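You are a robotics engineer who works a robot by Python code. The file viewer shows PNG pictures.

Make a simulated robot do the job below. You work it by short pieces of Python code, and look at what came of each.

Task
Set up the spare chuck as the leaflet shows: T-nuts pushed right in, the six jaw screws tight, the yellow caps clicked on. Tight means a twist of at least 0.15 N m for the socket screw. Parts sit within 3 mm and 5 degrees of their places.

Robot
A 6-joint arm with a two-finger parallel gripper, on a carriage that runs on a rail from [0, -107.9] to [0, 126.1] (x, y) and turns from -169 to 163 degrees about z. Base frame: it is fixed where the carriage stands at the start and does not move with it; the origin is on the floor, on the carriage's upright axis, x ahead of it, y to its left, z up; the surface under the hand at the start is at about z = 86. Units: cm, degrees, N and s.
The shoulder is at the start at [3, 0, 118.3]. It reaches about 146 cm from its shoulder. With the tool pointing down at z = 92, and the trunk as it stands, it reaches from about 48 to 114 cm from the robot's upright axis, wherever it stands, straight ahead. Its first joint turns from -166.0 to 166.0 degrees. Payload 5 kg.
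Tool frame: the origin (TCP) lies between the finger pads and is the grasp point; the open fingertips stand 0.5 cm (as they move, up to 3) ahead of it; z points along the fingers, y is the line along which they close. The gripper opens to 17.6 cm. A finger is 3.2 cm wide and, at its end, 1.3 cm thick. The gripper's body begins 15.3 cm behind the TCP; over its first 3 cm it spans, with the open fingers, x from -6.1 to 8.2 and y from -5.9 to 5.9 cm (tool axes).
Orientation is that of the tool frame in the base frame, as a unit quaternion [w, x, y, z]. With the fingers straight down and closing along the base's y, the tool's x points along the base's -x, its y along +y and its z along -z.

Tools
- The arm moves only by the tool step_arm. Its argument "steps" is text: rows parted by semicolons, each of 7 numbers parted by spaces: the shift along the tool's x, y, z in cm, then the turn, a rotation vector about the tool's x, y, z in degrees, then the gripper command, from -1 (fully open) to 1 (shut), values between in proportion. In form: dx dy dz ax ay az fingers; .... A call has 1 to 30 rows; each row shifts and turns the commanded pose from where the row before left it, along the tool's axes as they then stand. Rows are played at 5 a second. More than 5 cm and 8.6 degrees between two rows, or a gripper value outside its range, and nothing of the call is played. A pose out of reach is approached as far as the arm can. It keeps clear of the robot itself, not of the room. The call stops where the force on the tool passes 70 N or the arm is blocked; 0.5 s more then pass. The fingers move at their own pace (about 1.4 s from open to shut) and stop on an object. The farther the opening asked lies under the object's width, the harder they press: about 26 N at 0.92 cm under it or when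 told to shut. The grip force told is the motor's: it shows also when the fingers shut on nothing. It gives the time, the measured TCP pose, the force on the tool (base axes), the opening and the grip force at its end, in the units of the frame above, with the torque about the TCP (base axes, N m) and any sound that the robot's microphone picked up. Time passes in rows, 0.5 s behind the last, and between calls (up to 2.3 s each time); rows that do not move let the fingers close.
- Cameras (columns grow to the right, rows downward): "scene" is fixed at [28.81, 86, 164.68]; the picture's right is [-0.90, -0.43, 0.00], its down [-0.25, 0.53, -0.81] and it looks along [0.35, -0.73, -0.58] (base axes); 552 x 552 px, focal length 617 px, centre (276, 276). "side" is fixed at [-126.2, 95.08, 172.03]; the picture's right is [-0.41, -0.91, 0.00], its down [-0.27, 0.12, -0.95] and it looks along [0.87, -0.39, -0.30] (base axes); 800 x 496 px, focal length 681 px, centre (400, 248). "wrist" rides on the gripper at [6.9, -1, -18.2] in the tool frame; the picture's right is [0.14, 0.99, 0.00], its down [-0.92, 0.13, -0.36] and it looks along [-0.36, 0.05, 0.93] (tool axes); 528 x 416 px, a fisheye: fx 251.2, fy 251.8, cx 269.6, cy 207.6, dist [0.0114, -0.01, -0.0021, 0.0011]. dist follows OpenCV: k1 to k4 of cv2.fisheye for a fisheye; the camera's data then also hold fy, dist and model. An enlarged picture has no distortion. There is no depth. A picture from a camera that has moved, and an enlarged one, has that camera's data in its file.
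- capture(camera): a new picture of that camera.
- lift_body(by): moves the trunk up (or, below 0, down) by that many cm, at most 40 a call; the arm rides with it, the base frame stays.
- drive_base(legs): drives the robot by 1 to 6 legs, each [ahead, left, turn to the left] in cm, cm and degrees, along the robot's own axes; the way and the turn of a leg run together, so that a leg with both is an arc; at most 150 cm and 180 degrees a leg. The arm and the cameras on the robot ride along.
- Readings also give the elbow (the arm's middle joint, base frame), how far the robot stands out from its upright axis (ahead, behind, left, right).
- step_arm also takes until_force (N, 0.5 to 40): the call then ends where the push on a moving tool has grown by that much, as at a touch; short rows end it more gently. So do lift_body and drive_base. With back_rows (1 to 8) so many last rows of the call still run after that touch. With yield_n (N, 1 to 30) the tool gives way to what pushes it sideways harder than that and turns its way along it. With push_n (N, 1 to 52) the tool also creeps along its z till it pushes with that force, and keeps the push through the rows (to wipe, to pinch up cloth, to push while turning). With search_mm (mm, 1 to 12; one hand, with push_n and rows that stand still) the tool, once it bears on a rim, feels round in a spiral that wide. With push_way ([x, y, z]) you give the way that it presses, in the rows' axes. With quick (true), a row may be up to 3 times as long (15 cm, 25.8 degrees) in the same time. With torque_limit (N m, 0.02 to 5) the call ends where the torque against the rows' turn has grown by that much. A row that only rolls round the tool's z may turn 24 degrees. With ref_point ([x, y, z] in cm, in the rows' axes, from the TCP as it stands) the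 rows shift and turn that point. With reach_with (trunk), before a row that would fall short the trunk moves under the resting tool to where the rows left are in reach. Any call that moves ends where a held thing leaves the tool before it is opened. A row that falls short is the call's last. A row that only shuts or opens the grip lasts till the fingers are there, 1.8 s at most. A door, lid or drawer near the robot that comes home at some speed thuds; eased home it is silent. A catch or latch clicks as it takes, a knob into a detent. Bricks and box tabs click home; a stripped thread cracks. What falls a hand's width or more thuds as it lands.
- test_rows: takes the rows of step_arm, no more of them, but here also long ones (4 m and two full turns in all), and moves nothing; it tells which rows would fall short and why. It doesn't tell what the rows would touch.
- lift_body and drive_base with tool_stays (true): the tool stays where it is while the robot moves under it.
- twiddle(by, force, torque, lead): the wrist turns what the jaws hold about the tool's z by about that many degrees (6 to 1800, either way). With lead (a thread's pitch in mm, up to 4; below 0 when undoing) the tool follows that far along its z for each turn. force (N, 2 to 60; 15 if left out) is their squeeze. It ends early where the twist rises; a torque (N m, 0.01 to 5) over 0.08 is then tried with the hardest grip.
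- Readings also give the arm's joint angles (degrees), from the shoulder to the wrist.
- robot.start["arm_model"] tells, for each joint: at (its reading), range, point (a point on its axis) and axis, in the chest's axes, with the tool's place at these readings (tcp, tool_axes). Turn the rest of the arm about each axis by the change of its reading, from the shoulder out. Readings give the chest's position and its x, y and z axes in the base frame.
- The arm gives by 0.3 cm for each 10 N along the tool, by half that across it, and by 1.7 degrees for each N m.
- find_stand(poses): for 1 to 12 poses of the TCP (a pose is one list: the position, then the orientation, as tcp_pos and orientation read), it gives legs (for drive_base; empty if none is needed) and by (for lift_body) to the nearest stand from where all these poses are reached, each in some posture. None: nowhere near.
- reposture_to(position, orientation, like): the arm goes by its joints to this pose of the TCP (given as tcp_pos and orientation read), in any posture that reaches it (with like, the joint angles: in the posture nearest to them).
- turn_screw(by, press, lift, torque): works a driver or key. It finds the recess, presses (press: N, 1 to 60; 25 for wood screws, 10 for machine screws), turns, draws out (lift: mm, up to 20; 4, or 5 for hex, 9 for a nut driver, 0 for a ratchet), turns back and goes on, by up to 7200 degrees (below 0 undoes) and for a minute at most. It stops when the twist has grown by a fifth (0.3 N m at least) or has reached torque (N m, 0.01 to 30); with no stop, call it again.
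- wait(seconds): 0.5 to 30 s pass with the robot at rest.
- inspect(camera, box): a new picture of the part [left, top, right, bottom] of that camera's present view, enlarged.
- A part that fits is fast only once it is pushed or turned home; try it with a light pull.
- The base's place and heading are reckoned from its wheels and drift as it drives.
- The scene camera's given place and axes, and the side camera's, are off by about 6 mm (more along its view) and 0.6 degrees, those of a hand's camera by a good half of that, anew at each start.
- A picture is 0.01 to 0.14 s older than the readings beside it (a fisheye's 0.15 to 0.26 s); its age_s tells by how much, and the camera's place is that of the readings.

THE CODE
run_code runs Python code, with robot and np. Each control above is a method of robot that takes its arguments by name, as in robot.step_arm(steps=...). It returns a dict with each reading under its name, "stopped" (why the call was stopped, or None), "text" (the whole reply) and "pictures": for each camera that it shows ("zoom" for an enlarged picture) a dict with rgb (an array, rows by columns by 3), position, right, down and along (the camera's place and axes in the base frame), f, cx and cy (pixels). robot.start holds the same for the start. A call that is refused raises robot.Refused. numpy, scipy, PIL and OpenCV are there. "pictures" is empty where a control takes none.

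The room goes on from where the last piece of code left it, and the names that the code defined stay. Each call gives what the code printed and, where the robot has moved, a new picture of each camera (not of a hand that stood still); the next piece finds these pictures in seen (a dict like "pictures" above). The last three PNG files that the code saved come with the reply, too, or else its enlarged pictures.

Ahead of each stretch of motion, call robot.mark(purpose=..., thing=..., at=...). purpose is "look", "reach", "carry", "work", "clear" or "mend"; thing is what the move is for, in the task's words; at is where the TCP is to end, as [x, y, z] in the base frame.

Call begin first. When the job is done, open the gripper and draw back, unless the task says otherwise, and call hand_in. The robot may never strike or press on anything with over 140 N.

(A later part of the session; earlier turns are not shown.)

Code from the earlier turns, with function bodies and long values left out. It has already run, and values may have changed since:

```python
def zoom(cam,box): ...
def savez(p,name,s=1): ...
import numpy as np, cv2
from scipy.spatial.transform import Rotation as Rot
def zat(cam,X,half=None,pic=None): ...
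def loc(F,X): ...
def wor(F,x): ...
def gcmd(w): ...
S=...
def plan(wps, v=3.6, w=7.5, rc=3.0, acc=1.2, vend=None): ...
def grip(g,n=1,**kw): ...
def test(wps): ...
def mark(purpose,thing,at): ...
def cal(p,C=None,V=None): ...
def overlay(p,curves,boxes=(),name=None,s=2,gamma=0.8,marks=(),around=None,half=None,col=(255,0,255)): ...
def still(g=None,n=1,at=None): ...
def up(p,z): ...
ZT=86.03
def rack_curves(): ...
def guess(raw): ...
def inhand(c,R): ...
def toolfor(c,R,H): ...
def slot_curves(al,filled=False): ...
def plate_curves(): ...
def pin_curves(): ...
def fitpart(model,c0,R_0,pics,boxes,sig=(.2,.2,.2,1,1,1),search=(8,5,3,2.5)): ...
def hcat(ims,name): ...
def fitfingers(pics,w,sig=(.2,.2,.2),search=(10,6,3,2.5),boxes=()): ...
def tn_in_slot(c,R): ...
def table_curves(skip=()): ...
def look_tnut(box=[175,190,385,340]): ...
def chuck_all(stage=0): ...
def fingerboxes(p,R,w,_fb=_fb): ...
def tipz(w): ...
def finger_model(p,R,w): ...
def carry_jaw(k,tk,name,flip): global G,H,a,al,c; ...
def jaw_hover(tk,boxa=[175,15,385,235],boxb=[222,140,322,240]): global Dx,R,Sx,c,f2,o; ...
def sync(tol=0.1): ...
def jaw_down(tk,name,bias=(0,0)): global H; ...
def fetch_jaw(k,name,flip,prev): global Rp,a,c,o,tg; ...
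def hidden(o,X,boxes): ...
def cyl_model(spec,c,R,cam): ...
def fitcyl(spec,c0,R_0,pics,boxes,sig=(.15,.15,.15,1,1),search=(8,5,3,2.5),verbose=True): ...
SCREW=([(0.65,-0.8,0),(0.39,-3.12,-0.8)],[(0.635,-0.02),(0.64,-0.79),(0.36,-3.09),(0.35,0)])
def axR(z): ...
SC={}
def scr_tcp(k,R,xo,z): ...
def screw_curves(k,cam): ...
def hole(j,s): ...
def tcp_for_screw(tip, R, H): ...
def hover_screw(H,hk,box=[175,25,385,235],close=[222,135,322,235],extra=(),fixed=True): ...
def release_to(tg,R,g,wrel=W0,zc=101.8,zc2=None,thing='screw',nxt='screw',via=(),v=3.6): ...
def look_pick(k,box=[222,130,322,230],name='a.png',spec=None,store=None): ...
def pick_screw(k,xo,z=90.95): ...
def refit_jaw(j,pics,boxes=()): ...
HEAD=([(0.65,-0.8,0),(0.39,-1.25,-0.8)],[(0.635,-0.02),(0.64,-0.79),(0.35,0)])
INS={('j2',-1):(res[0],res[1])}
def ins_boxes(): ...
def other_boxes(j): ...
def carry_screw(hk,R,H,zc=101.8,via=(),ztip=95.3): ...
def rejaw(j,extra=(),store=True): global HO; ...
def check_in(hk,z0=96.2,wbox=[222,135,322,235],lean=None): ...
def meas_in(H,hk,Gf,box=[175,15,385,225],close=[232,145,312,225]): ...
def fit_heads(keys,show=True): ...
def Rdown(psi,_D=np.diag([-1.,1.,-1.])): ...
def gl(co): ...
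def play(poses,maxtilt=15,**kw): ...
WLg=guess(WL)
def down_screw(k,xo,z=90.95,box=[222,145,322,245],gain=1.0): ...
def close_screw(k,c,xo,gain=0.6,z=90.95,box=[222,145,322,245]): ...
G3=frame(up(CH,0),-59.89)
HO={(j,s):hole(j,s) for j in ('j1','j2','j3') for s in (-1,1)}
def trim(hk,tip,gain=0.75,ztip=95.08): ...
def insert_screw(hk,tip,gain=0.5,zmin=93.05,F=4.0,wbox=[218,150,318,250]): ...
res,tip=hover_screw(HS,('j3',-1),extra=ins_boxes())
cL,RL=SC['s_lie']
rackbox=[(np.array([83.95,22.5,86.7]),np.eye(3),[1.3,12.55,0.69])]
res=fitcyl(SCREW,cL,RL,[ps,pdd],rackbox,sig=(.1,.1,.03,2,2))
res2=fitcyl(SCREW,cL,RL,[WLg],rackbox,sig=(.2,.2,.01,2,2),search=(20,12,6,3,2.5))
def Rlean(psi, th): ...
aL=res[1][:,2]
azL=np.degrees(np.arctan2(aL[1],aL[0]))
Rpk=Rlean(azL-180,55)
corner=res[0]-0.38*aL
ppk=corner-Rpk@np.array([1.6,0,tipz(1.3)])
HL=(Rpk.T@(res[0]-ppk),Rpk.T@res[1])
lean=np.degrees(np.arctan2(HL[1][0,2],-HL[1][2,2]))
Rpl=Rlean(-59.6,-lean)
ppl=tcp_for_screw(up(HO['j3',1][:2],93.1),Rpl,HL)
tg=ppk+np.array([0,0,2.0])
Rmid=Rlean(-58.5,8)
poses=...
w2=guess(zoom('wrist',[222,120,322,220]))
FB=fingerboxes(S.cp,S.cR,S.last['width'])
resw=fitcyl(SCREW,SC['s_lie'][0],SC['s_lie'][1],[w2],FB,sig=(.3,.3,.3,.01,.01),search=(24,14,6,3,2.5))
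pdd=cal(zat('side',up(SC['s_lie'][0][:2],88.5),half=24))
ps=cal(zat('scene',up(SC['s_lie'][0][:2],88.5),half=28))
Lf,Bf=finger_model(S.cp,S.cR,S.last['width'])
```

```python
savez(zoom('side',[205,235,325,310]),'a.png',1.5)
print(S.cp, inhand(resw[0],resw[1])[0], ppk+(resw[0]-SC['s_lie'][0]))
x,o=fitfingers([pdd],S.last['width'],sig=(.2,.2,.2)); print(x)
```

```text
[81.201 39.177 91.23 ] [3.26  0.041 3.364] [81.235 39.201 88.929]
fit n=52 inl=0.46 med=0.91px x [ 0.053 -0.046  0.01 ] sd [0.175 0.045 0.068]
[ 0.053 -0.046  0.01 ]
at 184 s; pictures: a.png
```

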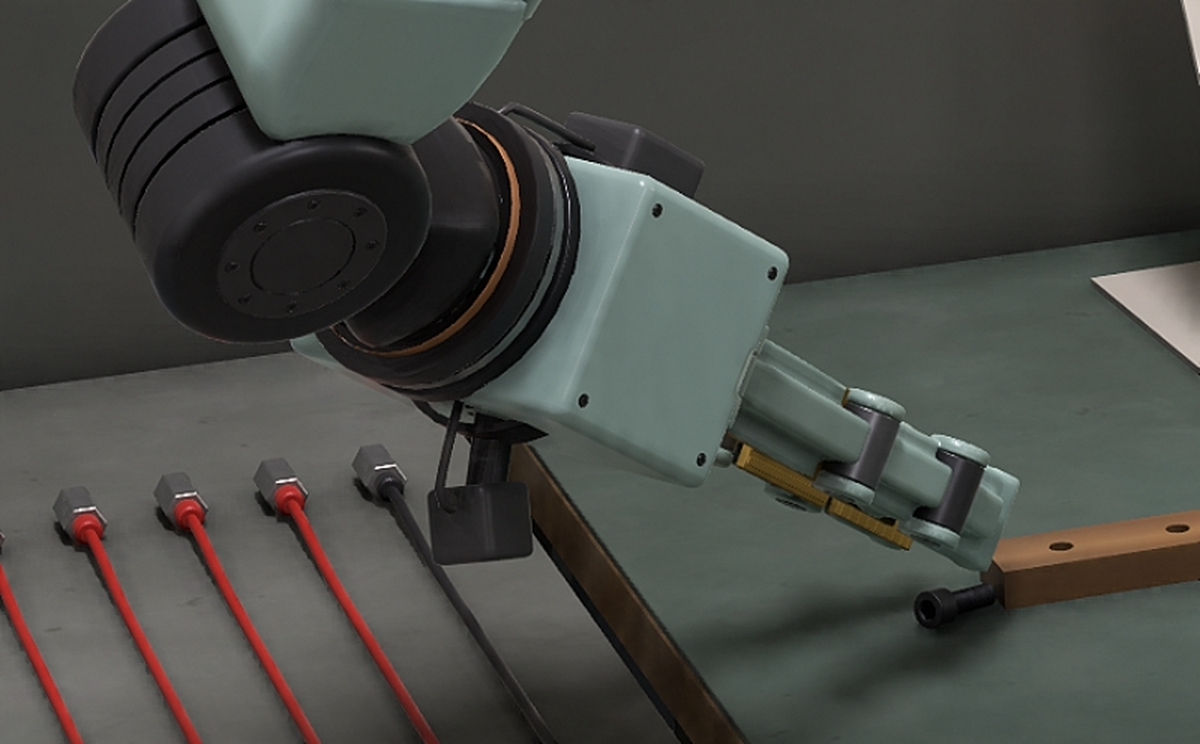

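```python
tg=np.array([81.22,39.20,88.85]); mark('reach','screw',tg)
p0=S.cp.copy()
poses=[(p0+(tg-p0)*f,S.cR,S.g) for f in (0.2,0.45,0.65,0.8,0.9,1.0)]
r=play(poses+poses[-1:]*2,maxtilt=56,until_force=4.0); sync(); print(S.cp)
w2=guess(zoom('wrist',[222,130,322,230])); FB=fingerboxes(S.cp,S.cR,S.last['width'])
resw=fitcyl(SCREW,SC['s_lie'][0],SC['s_lie'][1],[w2],FB,sig=(.3,.3,.3,.01,.01),search=(24,14,6,3,2.5)); overlay(*resw[2][0],name='a.png',s=1.5)
pdd=cal(zat('side',up(SC['s_lie'][0][:2],87.5),half=20))
Lf,Bf=finger_model(S.cp,S.cR,S.last['width'])
overlay(pdd,Lf,Bf,name='c.png',s=1.5); print(inhand(resw[0],resw[1])[0],inhand(*SC['s_lie'])[0])
```

```text
t=186.0 p [81.26 39.44 88.95] yaw -58.10 tilt 54.90 F [-2.1, 1.7, 1.8] M [0.01, -0.02, -0.02] w 2.36 gf 0.0 q7 144.2 | stop: None | mean force: [-0.58, 0.15, 0.92] joints allow a turn about the tool's z of: [20.0, -310.0]
[81.22 39.29 88.85]
fit n=82 inl=0.66 med=0.49px x [ 0.093  0.103  0.003  0.001 -0.001] sd [0.033 0.048 0.02  0.01  0.01 ]
cyl at [81.765 38.526 86.708] axis lean [-30.069  48.177]
[1.217 0.058 1.996] [ 1.198 -0.075  2.028]
at 186 s; pictures: scene, wrist, side, a.png, c.png
```

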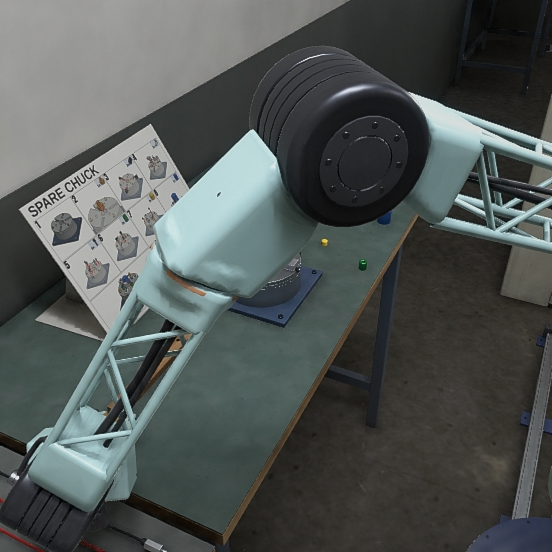

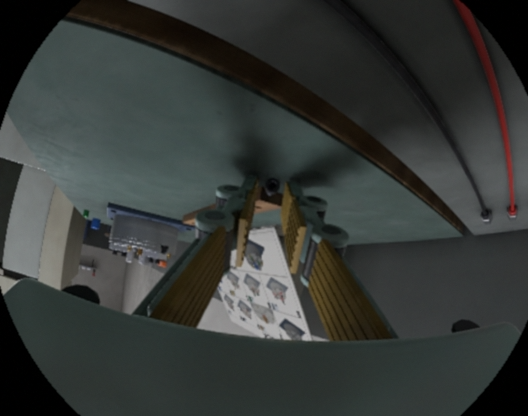

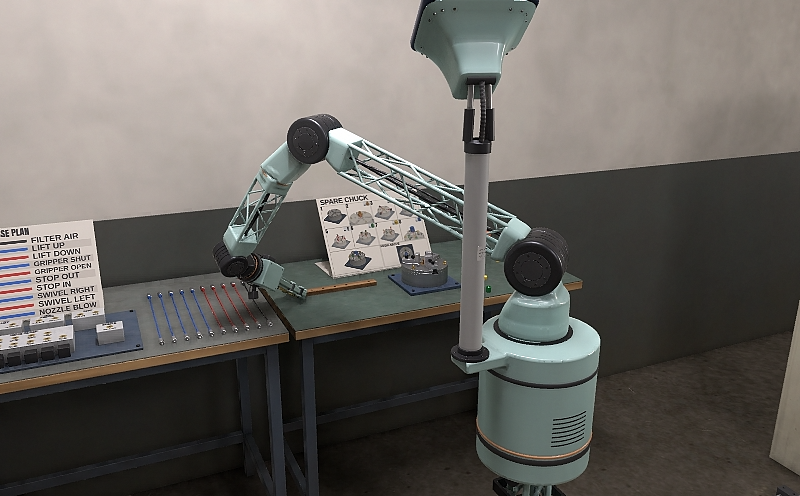

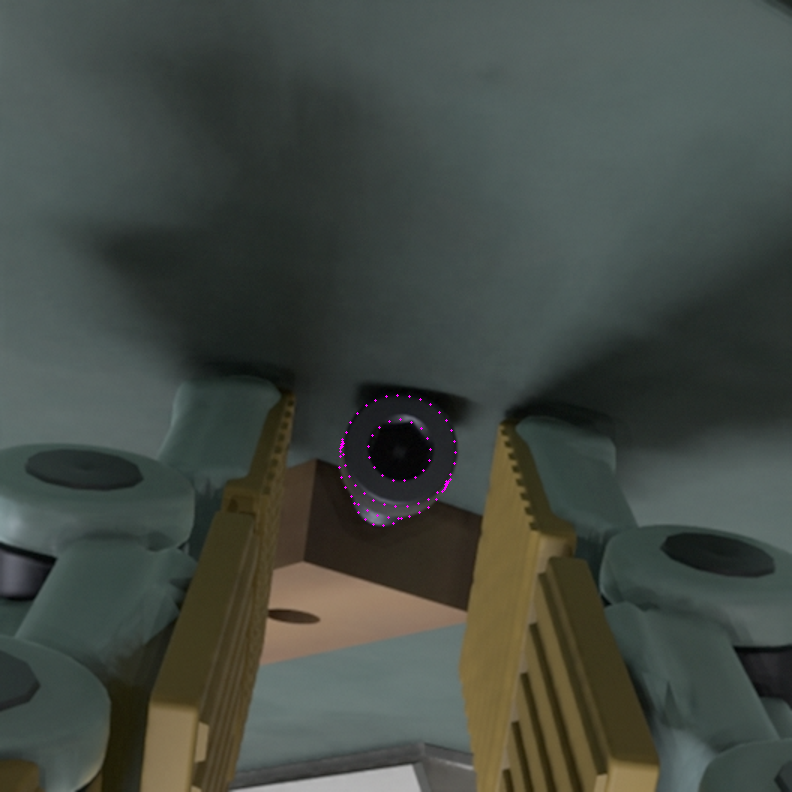

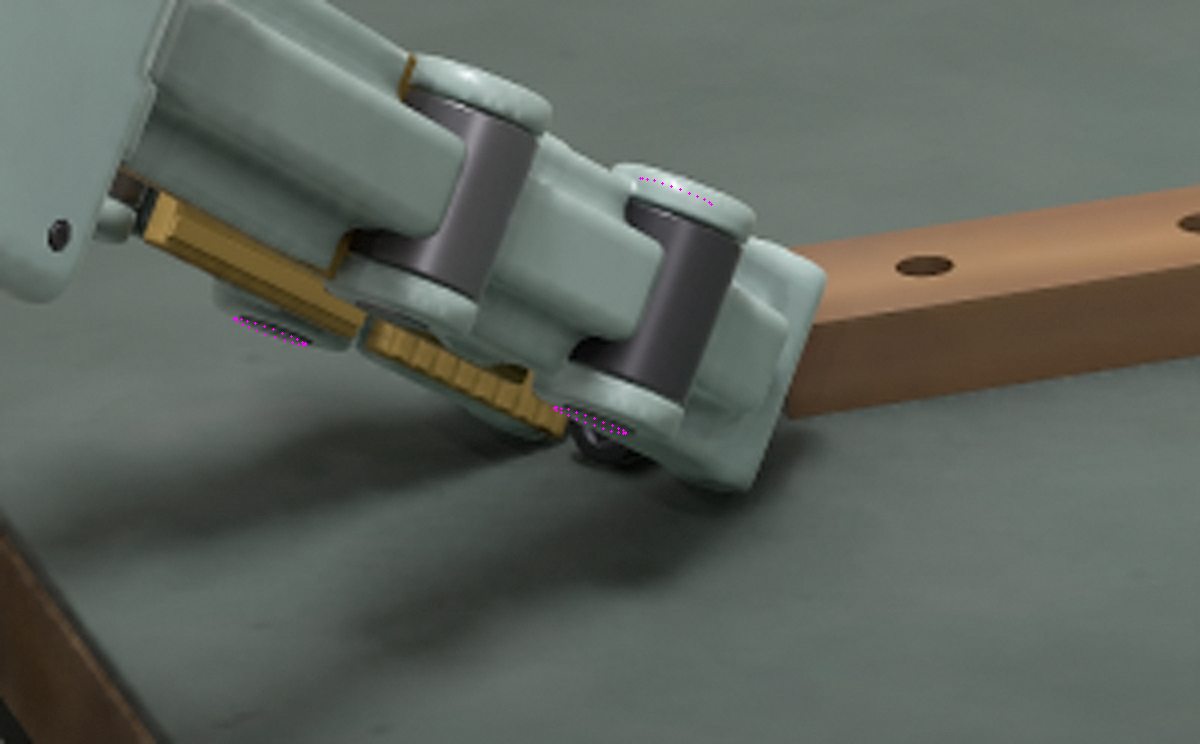

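```python
play(still(g=1.0,n=2),maxtilt=56); sync()
w2=guess(zoom('wrist',[232,145,312,225])); FB=fingerboxes(S.cp,S.cR,S.last['width'])
resw=fitcyl(SCREW,resw[0],resw[1],[w2],FB,sig=(.15,.15,.1,2,2),search=(14,6,3,2.5)); overlay(*resw[2][0],name='a.png',s=1.5)
HS=inhand(resw[0],resw[1]); print(HS[0],HS[1][:,2])
savez(zat('side',up(SC['s_lie'][0][:2],87.5),half=20),'c.png',1.5)
```

```text
t=186.9 p [81.26 39.41 88.95] yaw -58.10 tilt 54.90 F [-0.1, 0.6, -0.6] M [0.01, -0.03, -0.01] w 1.32 gf 25.3 q7 144.3 | stop: None | mean force: [-0.15, 0.41, 0.51] joints allow a turn about the tool's z of: [20.0, -310.0]
fit n=69 inl=0.67 med=0.37px x [-0.084 -0.019  0.007  0.002  1.466] sd [0.029 0.042 0.017 0.099 0.119]
cyl at [81.681 38.508 86.716] axis lean [-31.302  47.385]
[ 1.228 -0.023  1.968] [ 0.46  -0.026 -0.888]
at 187 s; pictures: scene, wrist, side, a.png, c.png
```

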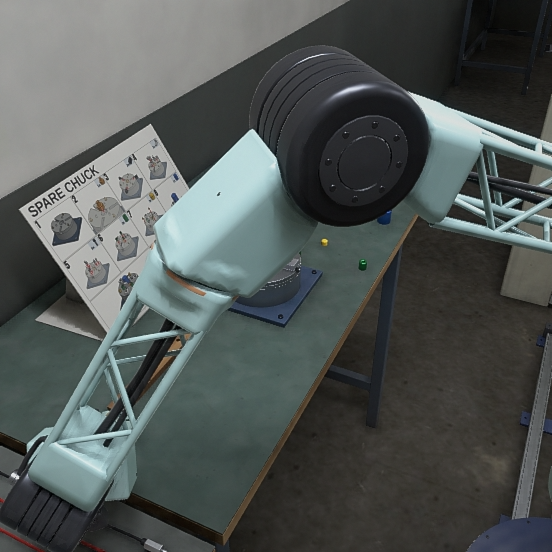

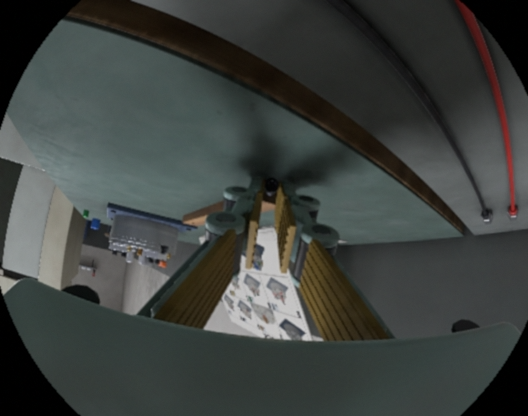

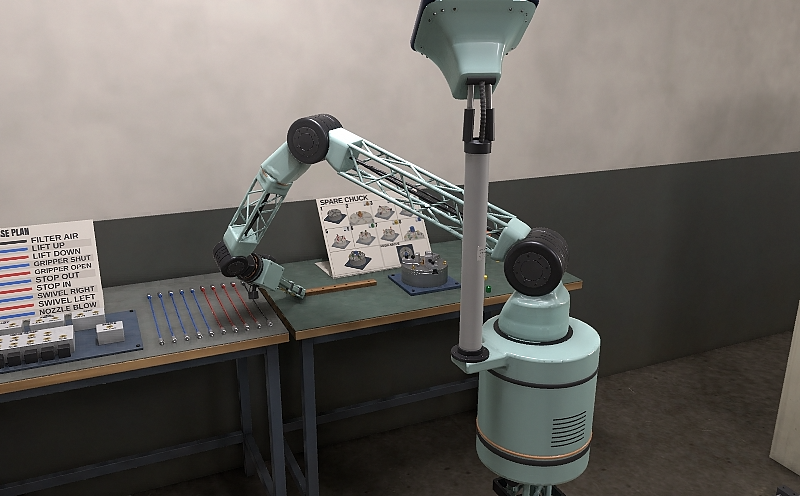

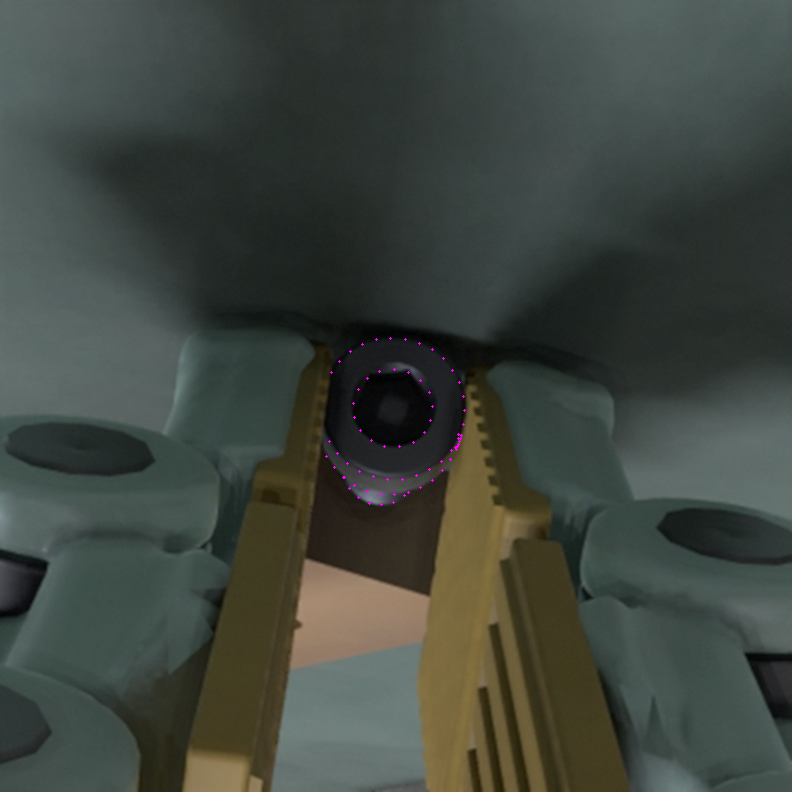

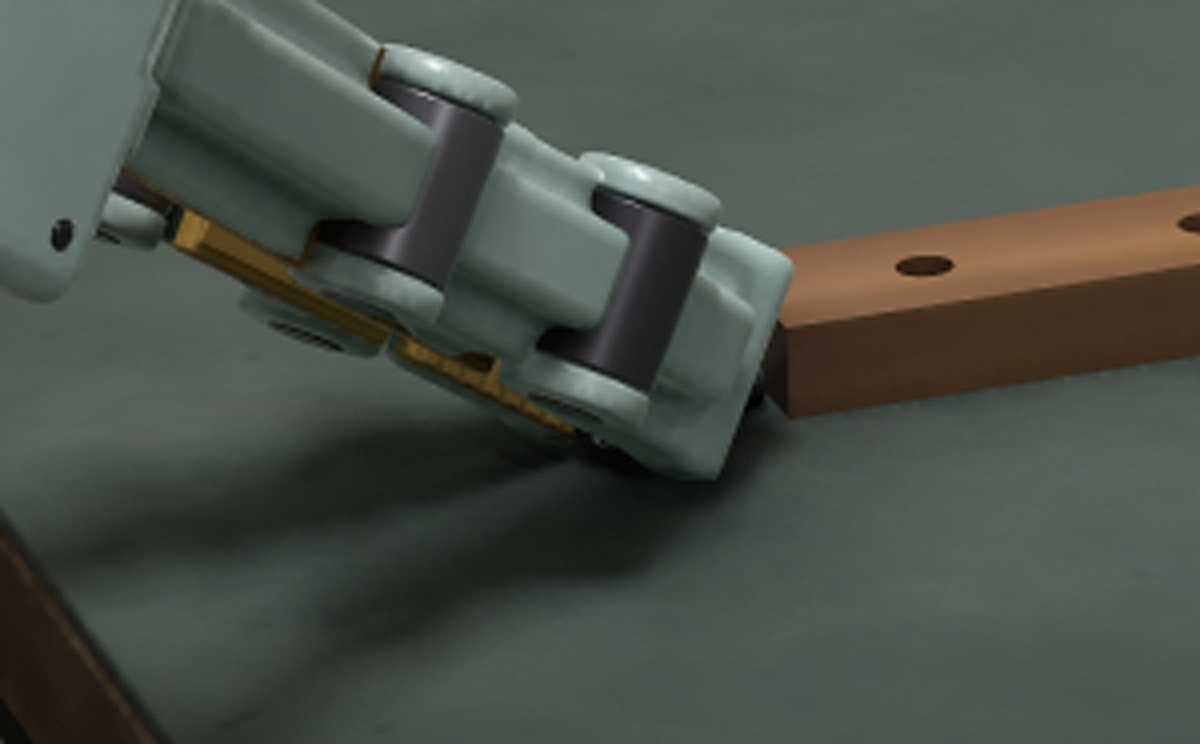

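```python
Rpl=Rlean(-59.6,-27.4); print((Rpl@HS[1])[:,2])
tg=tcp_for_screw(up(HO['j3',1][:2],95.6),Rpl,HS); print(tg); mark('carry','screw',tg)
poses=plan([(S.cp+np.array([-0.3,0.5,6.0]),None,None),(np.array([84.5,0.0,102.6]),Rlean(-59.3,-12),None),(up(tg[:2],102.3),Rpl,None),(tg,Rpl,None)],rc=2.5)
for q in poses: print(q[0].round(1),np.degrees(np.arccos(-q[1][2,2])).round(1),(q[0]+q[1]@(HS[0]+HS[1]@[0,0,-3.14])).round(1))
r=play(poses+still(n=3,at=poses[-1]),maxtilt=56); print(S.cp,S.p); sync()
res,tip=hover_screw(HS,('j3',1),box=[175,35,385,245],close=[222,125,322,225],extra=ins_boxes())
```

```text
[-0.022 -0.013  1.   ]
[ 82.165 -14.255  99.921]
[81.2 39.4 89.6] 55.0 [83.4 36.  87.1]
[81.1 39.5 91.6] 55.0 [83.3 36.1 89. ]
[81.  39.2 94.2] 55.0 [83.2 35.8 91.7]
[81.2 36.6 95.5] 49.6 [83.2 33.4 92.6]
[81.5 33.2 96.1] 43.9 [83.4 30.3 92.9]
[81.8 29.8 96.8] 38.2 [83.5 27.2 93.2]
[82.1 26.4 97.4] 32.5 [83.6 24.1 93.6]
[82.4 23.1 98.1] 26.8 [83.7 21.1 94. ]
[82.7 19.7 98.8] 21.1 [83.8 18.1 94.4]
[83.  16.3 99.4] 15.5 [83.9 15.1 94.9]
[ 83.3  12.9 100.1] 9.8 [83.9 12.1 95.4]
[ 83.6   9.5 100.7] 4.1 [84.   9.1 96. ]
[ 83.9   6.2 101.4] 1.6 [84.   6.1 96.6]
[ 84.2   2.8 102.1] 7.3 [84.1  3.2 97.3]
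[ 84.3  -0.6 102.5] 12.6 [83.9  0.1 97.8]
[ 83.8  -4.  102.5] 16.3 [83.3 -3.  97.9]
[ 83.3  -7.4 102.4] 20.0 [82.6 -6.2 97.9]
[ 82.7 -10.8 102.4] 23.7 [81.9 -9.3 97.9]
[ 82.3 -13.4 101.9] 27.0 [ 81.4 -11.7  97.5]
[ 82.2 -14.3 100.7] 27.4 [ 81.2 -12.5  96.4]
[ 82.2 -14.3  99.9] 27.4 [ 81.2 -12.5  95.6]
t=191.8 p [ 82.33 -14.24  99.7 ] yaw -59.77 tilt 27.31 F [0.2, 0.5, -0.2] M [-0.01, -0.03, -0.04] w 1.32 gf 26.0 q7 32.4 | stop: None | mean force: [0.07, -0.03, -0.2] joints allow a turn about the tool's z of: [140.0, -200.0]
[ 82.165 -14.255  99.921] [ 82.33 -14.24  99.7 ]
fit n=748 inl=0.67 med=0.47px x [ 0.003 -0.115  0.077  0.076 -0.022 -0.117] sd [0.014 0.013 0.011 0.029 0.029 0.018]
pose [ 82.243 -14.371  99.727] was [ 82.24  -14.255  99.65 ] off to reading [-0.087 -0.131  0.027] yaw -59.67 tilt [-13.181  22.741]
fit n=256 inl=0.61 med=0.54px x [ 0.014  0.09  -0.055  1.184 -0.217] sd [0.002 0.002 0.002 0.123 0.067]
cyl at [ 81.232 -12.57   98.487] axis lean [-1.821  0.399]
tcp [ 82.243 -14.371  99.727] reading [ 82.33 -14.24  99.7 ] inhand [1.265 0.034 2.049] tip [ 81.332 -12.592  95.348] tip-hole [ 0.128 -0.088  0.478]
at 192 s; pictures: scene, wrist, side, a.png, b.png, c.png
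```

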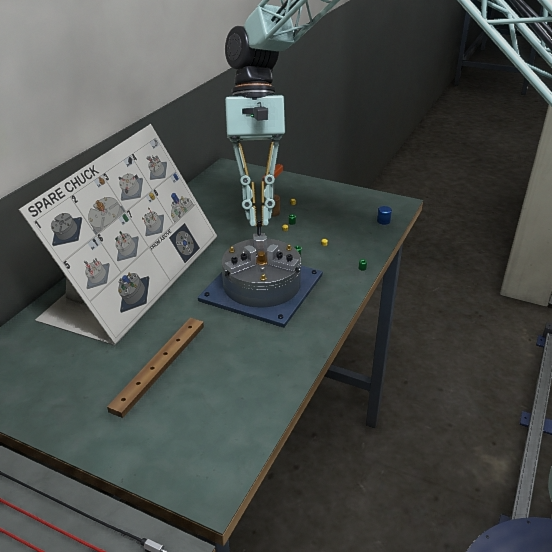

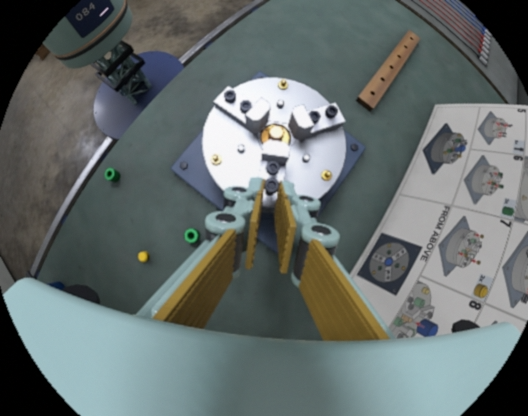

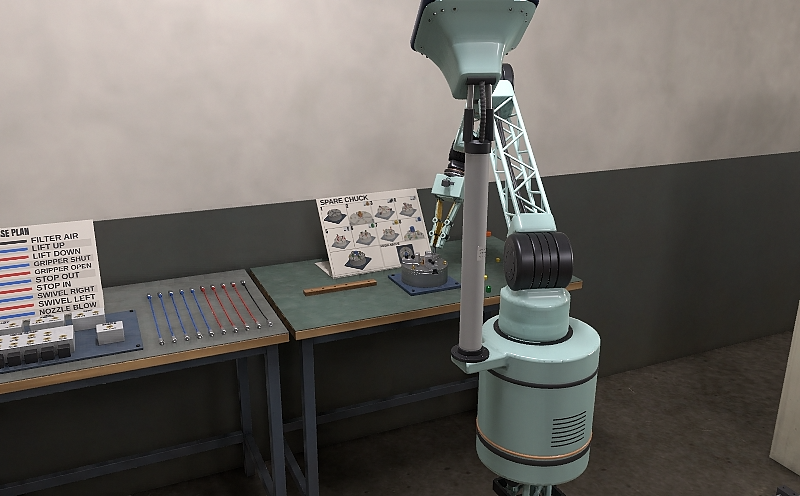

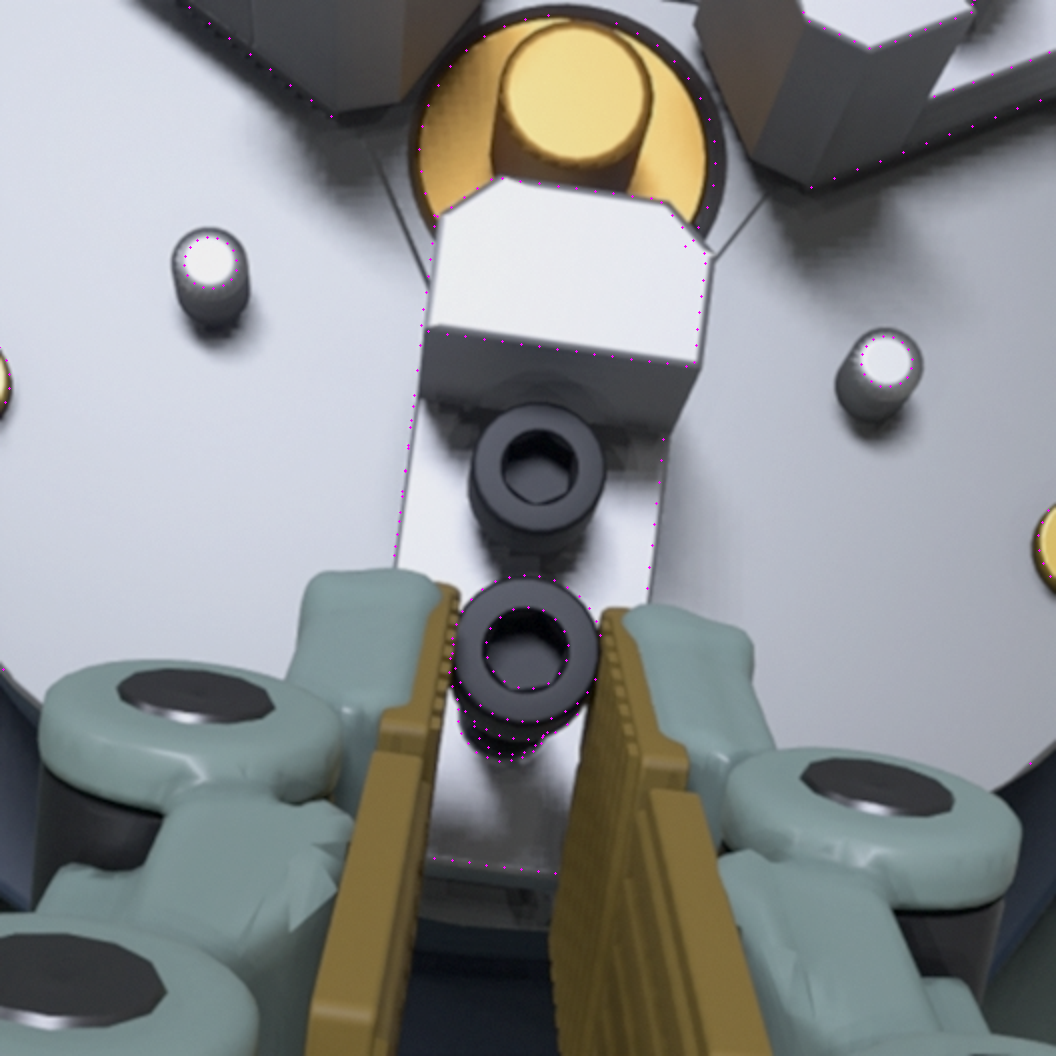

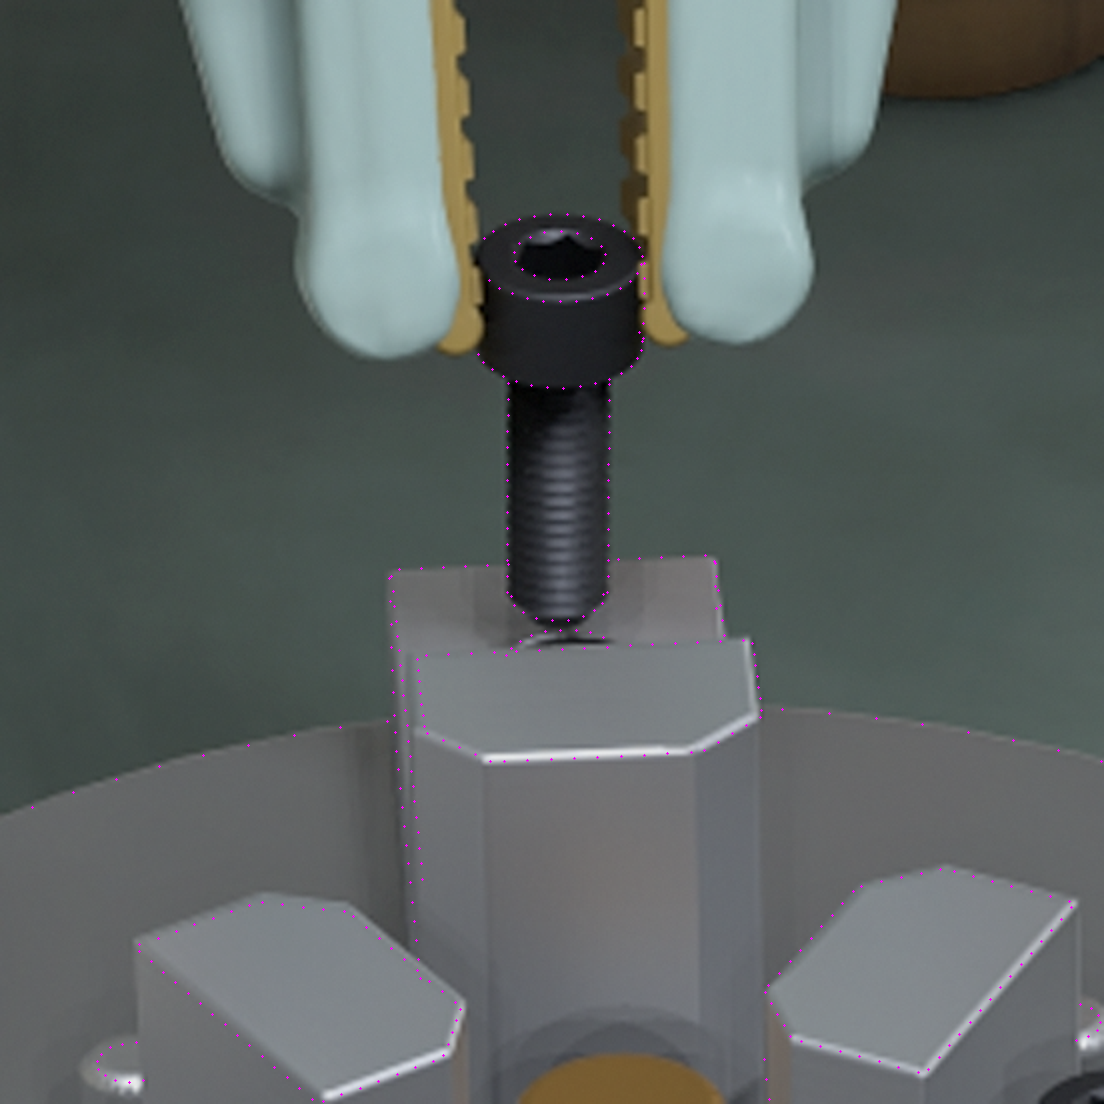

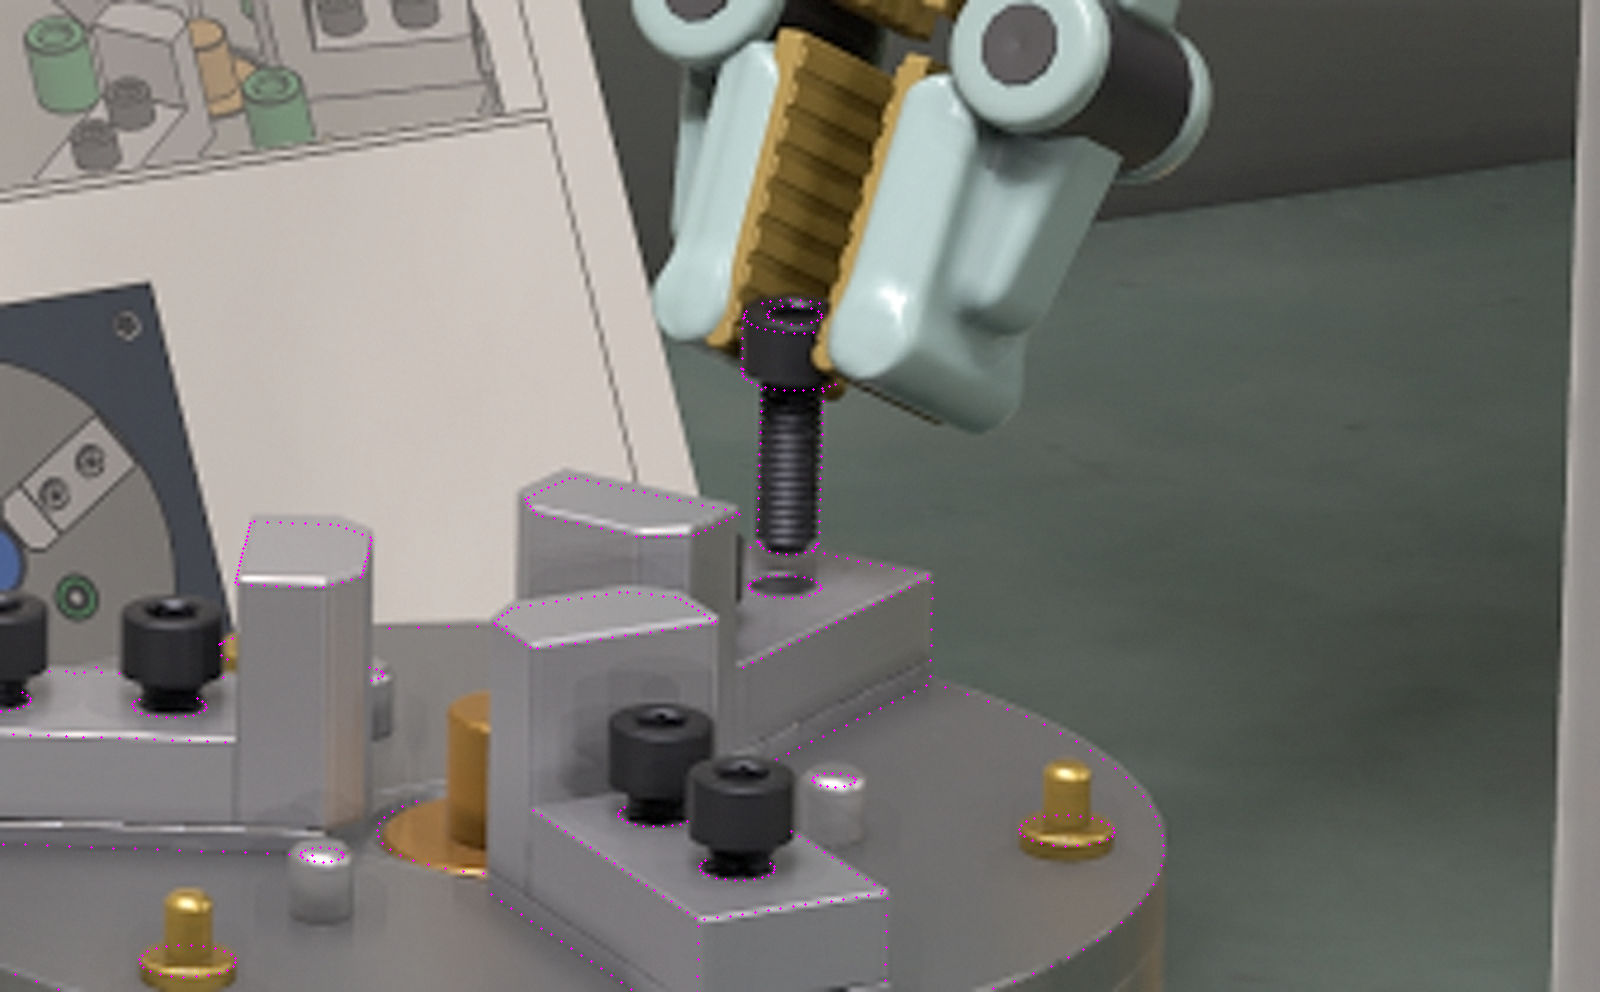

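```python
HS=inhand(res[0],res[1]); wpic=res[2][0][0]
rr=fitcyl(HEAD,INS['j3',-1][0],np.eye(3),[wpic],fingerboxes(S.cp,S.cR,S.last['width'])+cyl_model(SCREW,res[0],res[1],S.cp)[1]+chuck_all()[1],sig=(.1,.1,.01,.1,.1))
INS['j3',-1]=(rr[0],np.eye(3)); print(loc(G3,rr[0]))
li=loc(G3,rr[0]); HO['j3',1]=wor(G3,np.array([li[0]+2.2,li[1]*0.5,94.87])); print(tip-HO['j3',1])
d=(HO['j3',1]-tip)*0.7; tg=S.cp+np.array([d[0],d[1],95.08-tip[2]]); mark('carry','screw',tg)
r=play([(tg,S.cR,S.g)]*3,maxtilt=30)
res,tip=hover_screw(HS,('j3',1),box=[175,35,385,245],close=[222,125,322,225],extra=ins_boxes())
```

```text
fit n=73 inl=0.63 med=0.52px x [ 0.028 -0.047 -0.     0.011 -0.001] sd [0.003 0.004 0.01  0.099 0.098]
cyl at [ 80.128 -10.649  96.1  ] axis lean [-0.001 -0.011]
[ 4.255  0.001 96.1  ]
[ 0.101 -0.04   0.478]
t=192.5 p [ 82.3  -14.28  99.51] yaw -59.82 tilt 27.34 F [0.1, -0.4, 0.5] M [0.03, -0.02, 0.0] w 1.32 gf 25.4 q7 32.3 | stop: None | mean force: [0.18, 0.54, -0.48] joints allow a turn about the tool's z of: [140.0, -200.0]
fit n=741 inl=0.69 med=0.48px x [ 0.063 -0.02  -0.024  0.059 -0.004 -0.101] sd [0.013 0.012 0.01  0.028 0.028 0.019]
pose [ 82.236 -14.362  99.435] was [ 82.172 -14.342  99.458] off to reading [-0.064 -0.082 -0.075] yaw -59.69 tilt [-13.194  22.862]
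fit n=248 inl=0.60 med=0.53px x [-0.006 -0.008  0.013 -0.05  -0.11 ] sd [0.002 0.002 0.002 0.129 0.069]
cyl at [ 81.219 -12.566  98.212] axis lean [-1.675  0.282]
tcp [ 82.236 -14.362  99.435] reading [ 82.3  -14.28  99.51] inhand [1.268 0.025 2.036] tip [ 81.311 -12.582  95.073] tip-hole [ 0.08  -0.03   0.203]
at 193 s; pictures: scene, wrist, side, a.png, b.png, c.png
```

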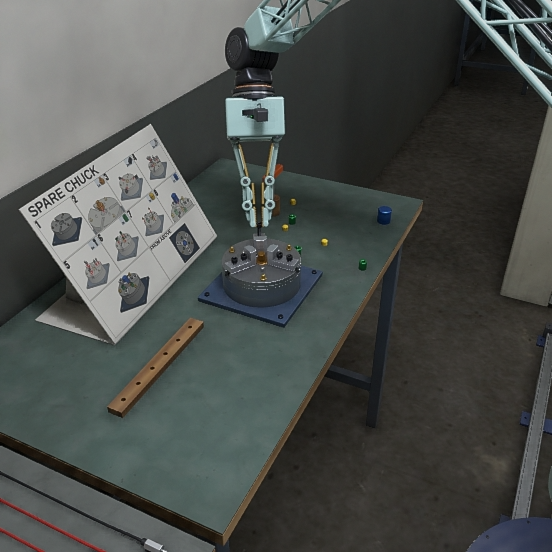

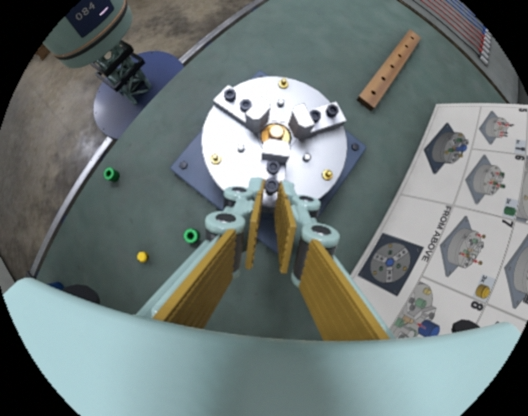

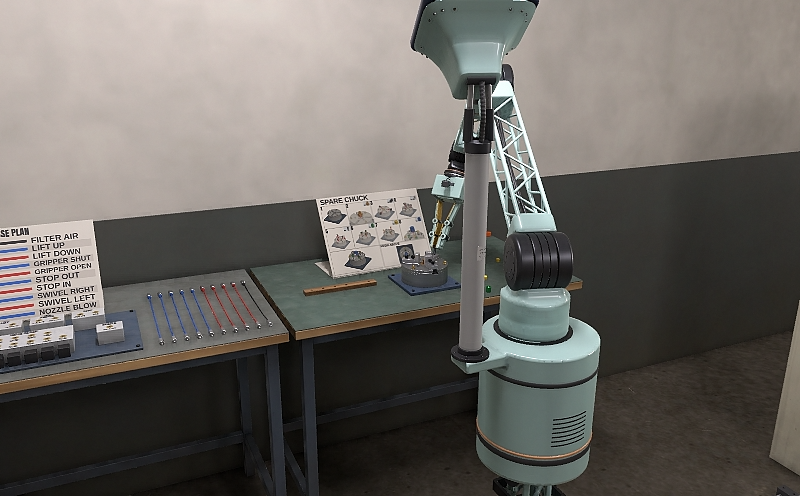

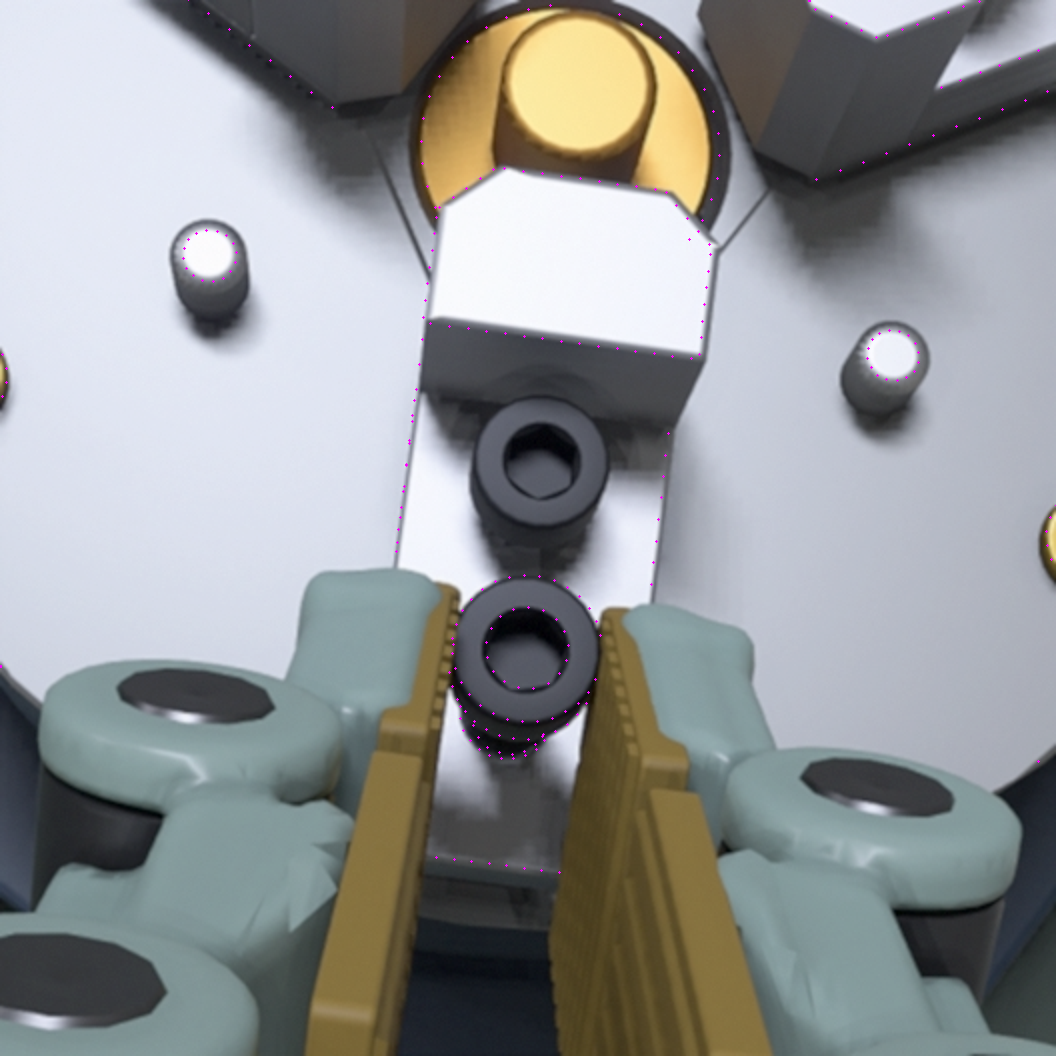

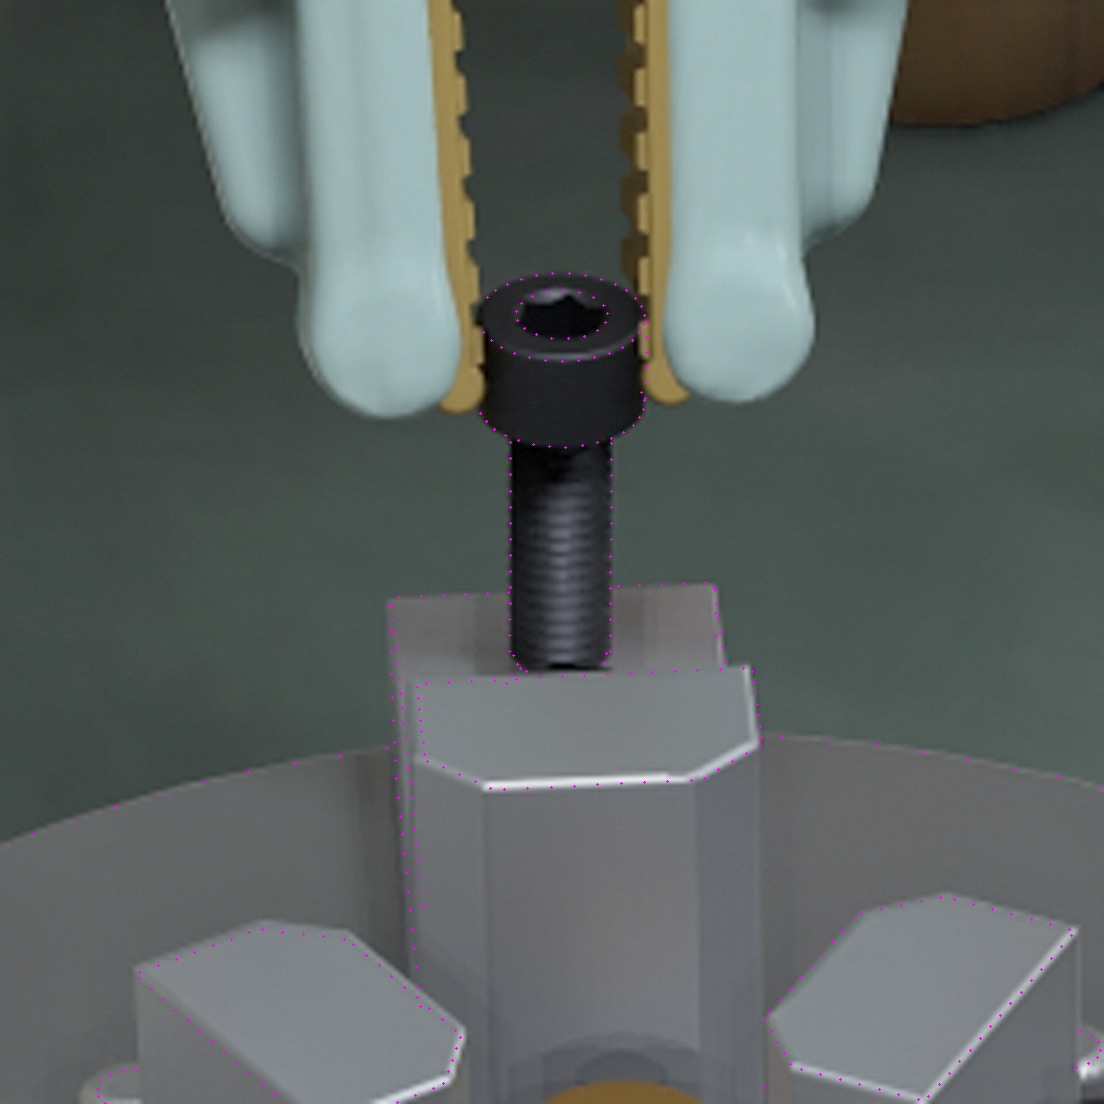

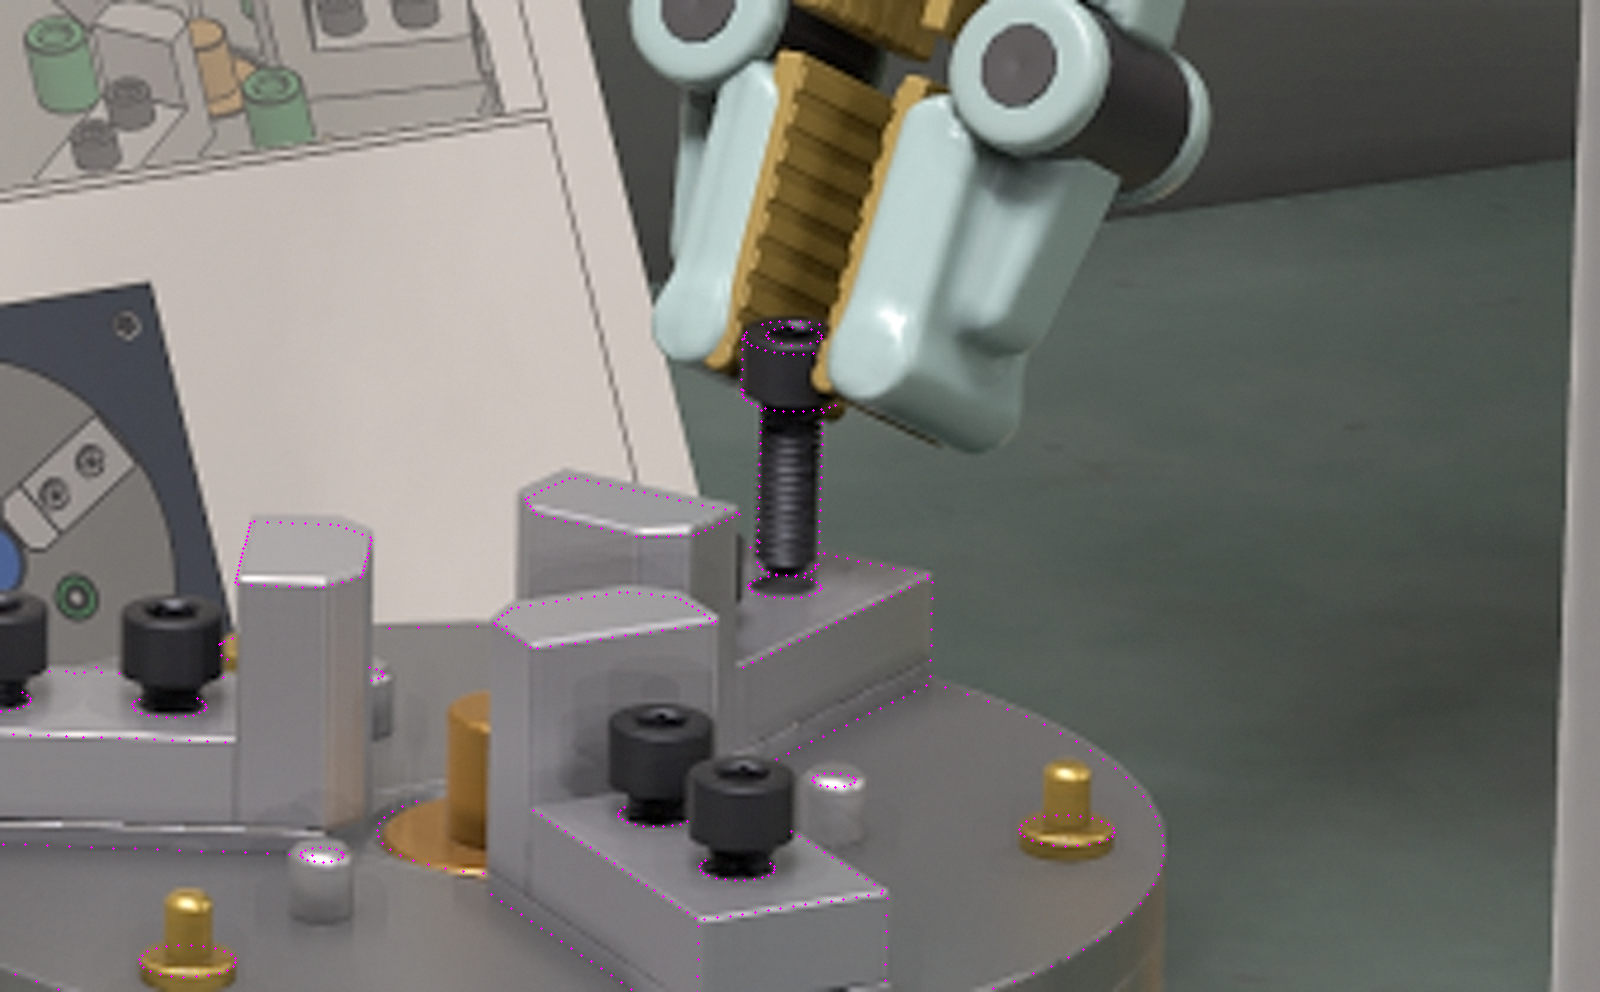

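```python
HS=inhand(res[0],res[1])
d=(HO['j3',1]-tip)*0.7; z0=S.cp[2]; zt0=tip[2]
p1=S.cp+np.array([d[0],d[1],-0.05]); zend=z0-(zt0-93.38)
mark('carry','screw',up(p1[:2],zend))
poses=[(p1,S.cR,1.0)]+[(up(p1[:2],z),S.cR,1.0) for z in np.linspace(p1[2],zend,7)[1:]]
r=play(poses+poses[-1:]*2,until_force=4.0,maxtilt=30); sync()
res,tip=hover_screw(HS,('j3',1),box=[175,35,385,245],close=[222,125,322,225],extra=ins_boxes())
```

```text
t=194.5 p [ 82.11 -14.38  97.88] yaw -59.77 tilt 27.31 F [0.0, 0.5, 0.0] M [0.02, -0.03, 0.0] w 1.32 gf 25.4 q7 31.8 | stop: None | mean force: [0.42, 0.23, -0.04] joints allow a turn about the tool's z of: [140.0, -200.0]
fit n=702 inl=0.70 med=0.48px x [ 0.058  0.089 -0.017  0.034  0.01   0.02 ] sd [0.012 0.01  0.009 0.026 0.027 0.018]
pose [ 82.178 -14.341  97.724] was [ 82.12  -14.43   97.741] off to reading [ 0.068  0.039 -0.156] yaw -59.75 tilt [-13.2    22.821]
fit n=192 inl=0.55 med=0.65px x [-0.02  -0.019  0.008  0.294 -0.013] sd [0.002 0.002 0.002 0.229 0.202]
cyl at [ 81.142 -12.565  96.508] axis lean [-1.782  0.603]
tcp [ 82.178 -14.341  97.724] reading [ 82.11 -14.38  97.88] inhand [ 1.266 -0.002  2.025] tip [ 81.24  -12.598  93.37 ] tip-hole [ 0.008 -0.046 -1.5  ]
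at 195 s; pictures: scene, wrist, side, a.png, b.png, c.png
```

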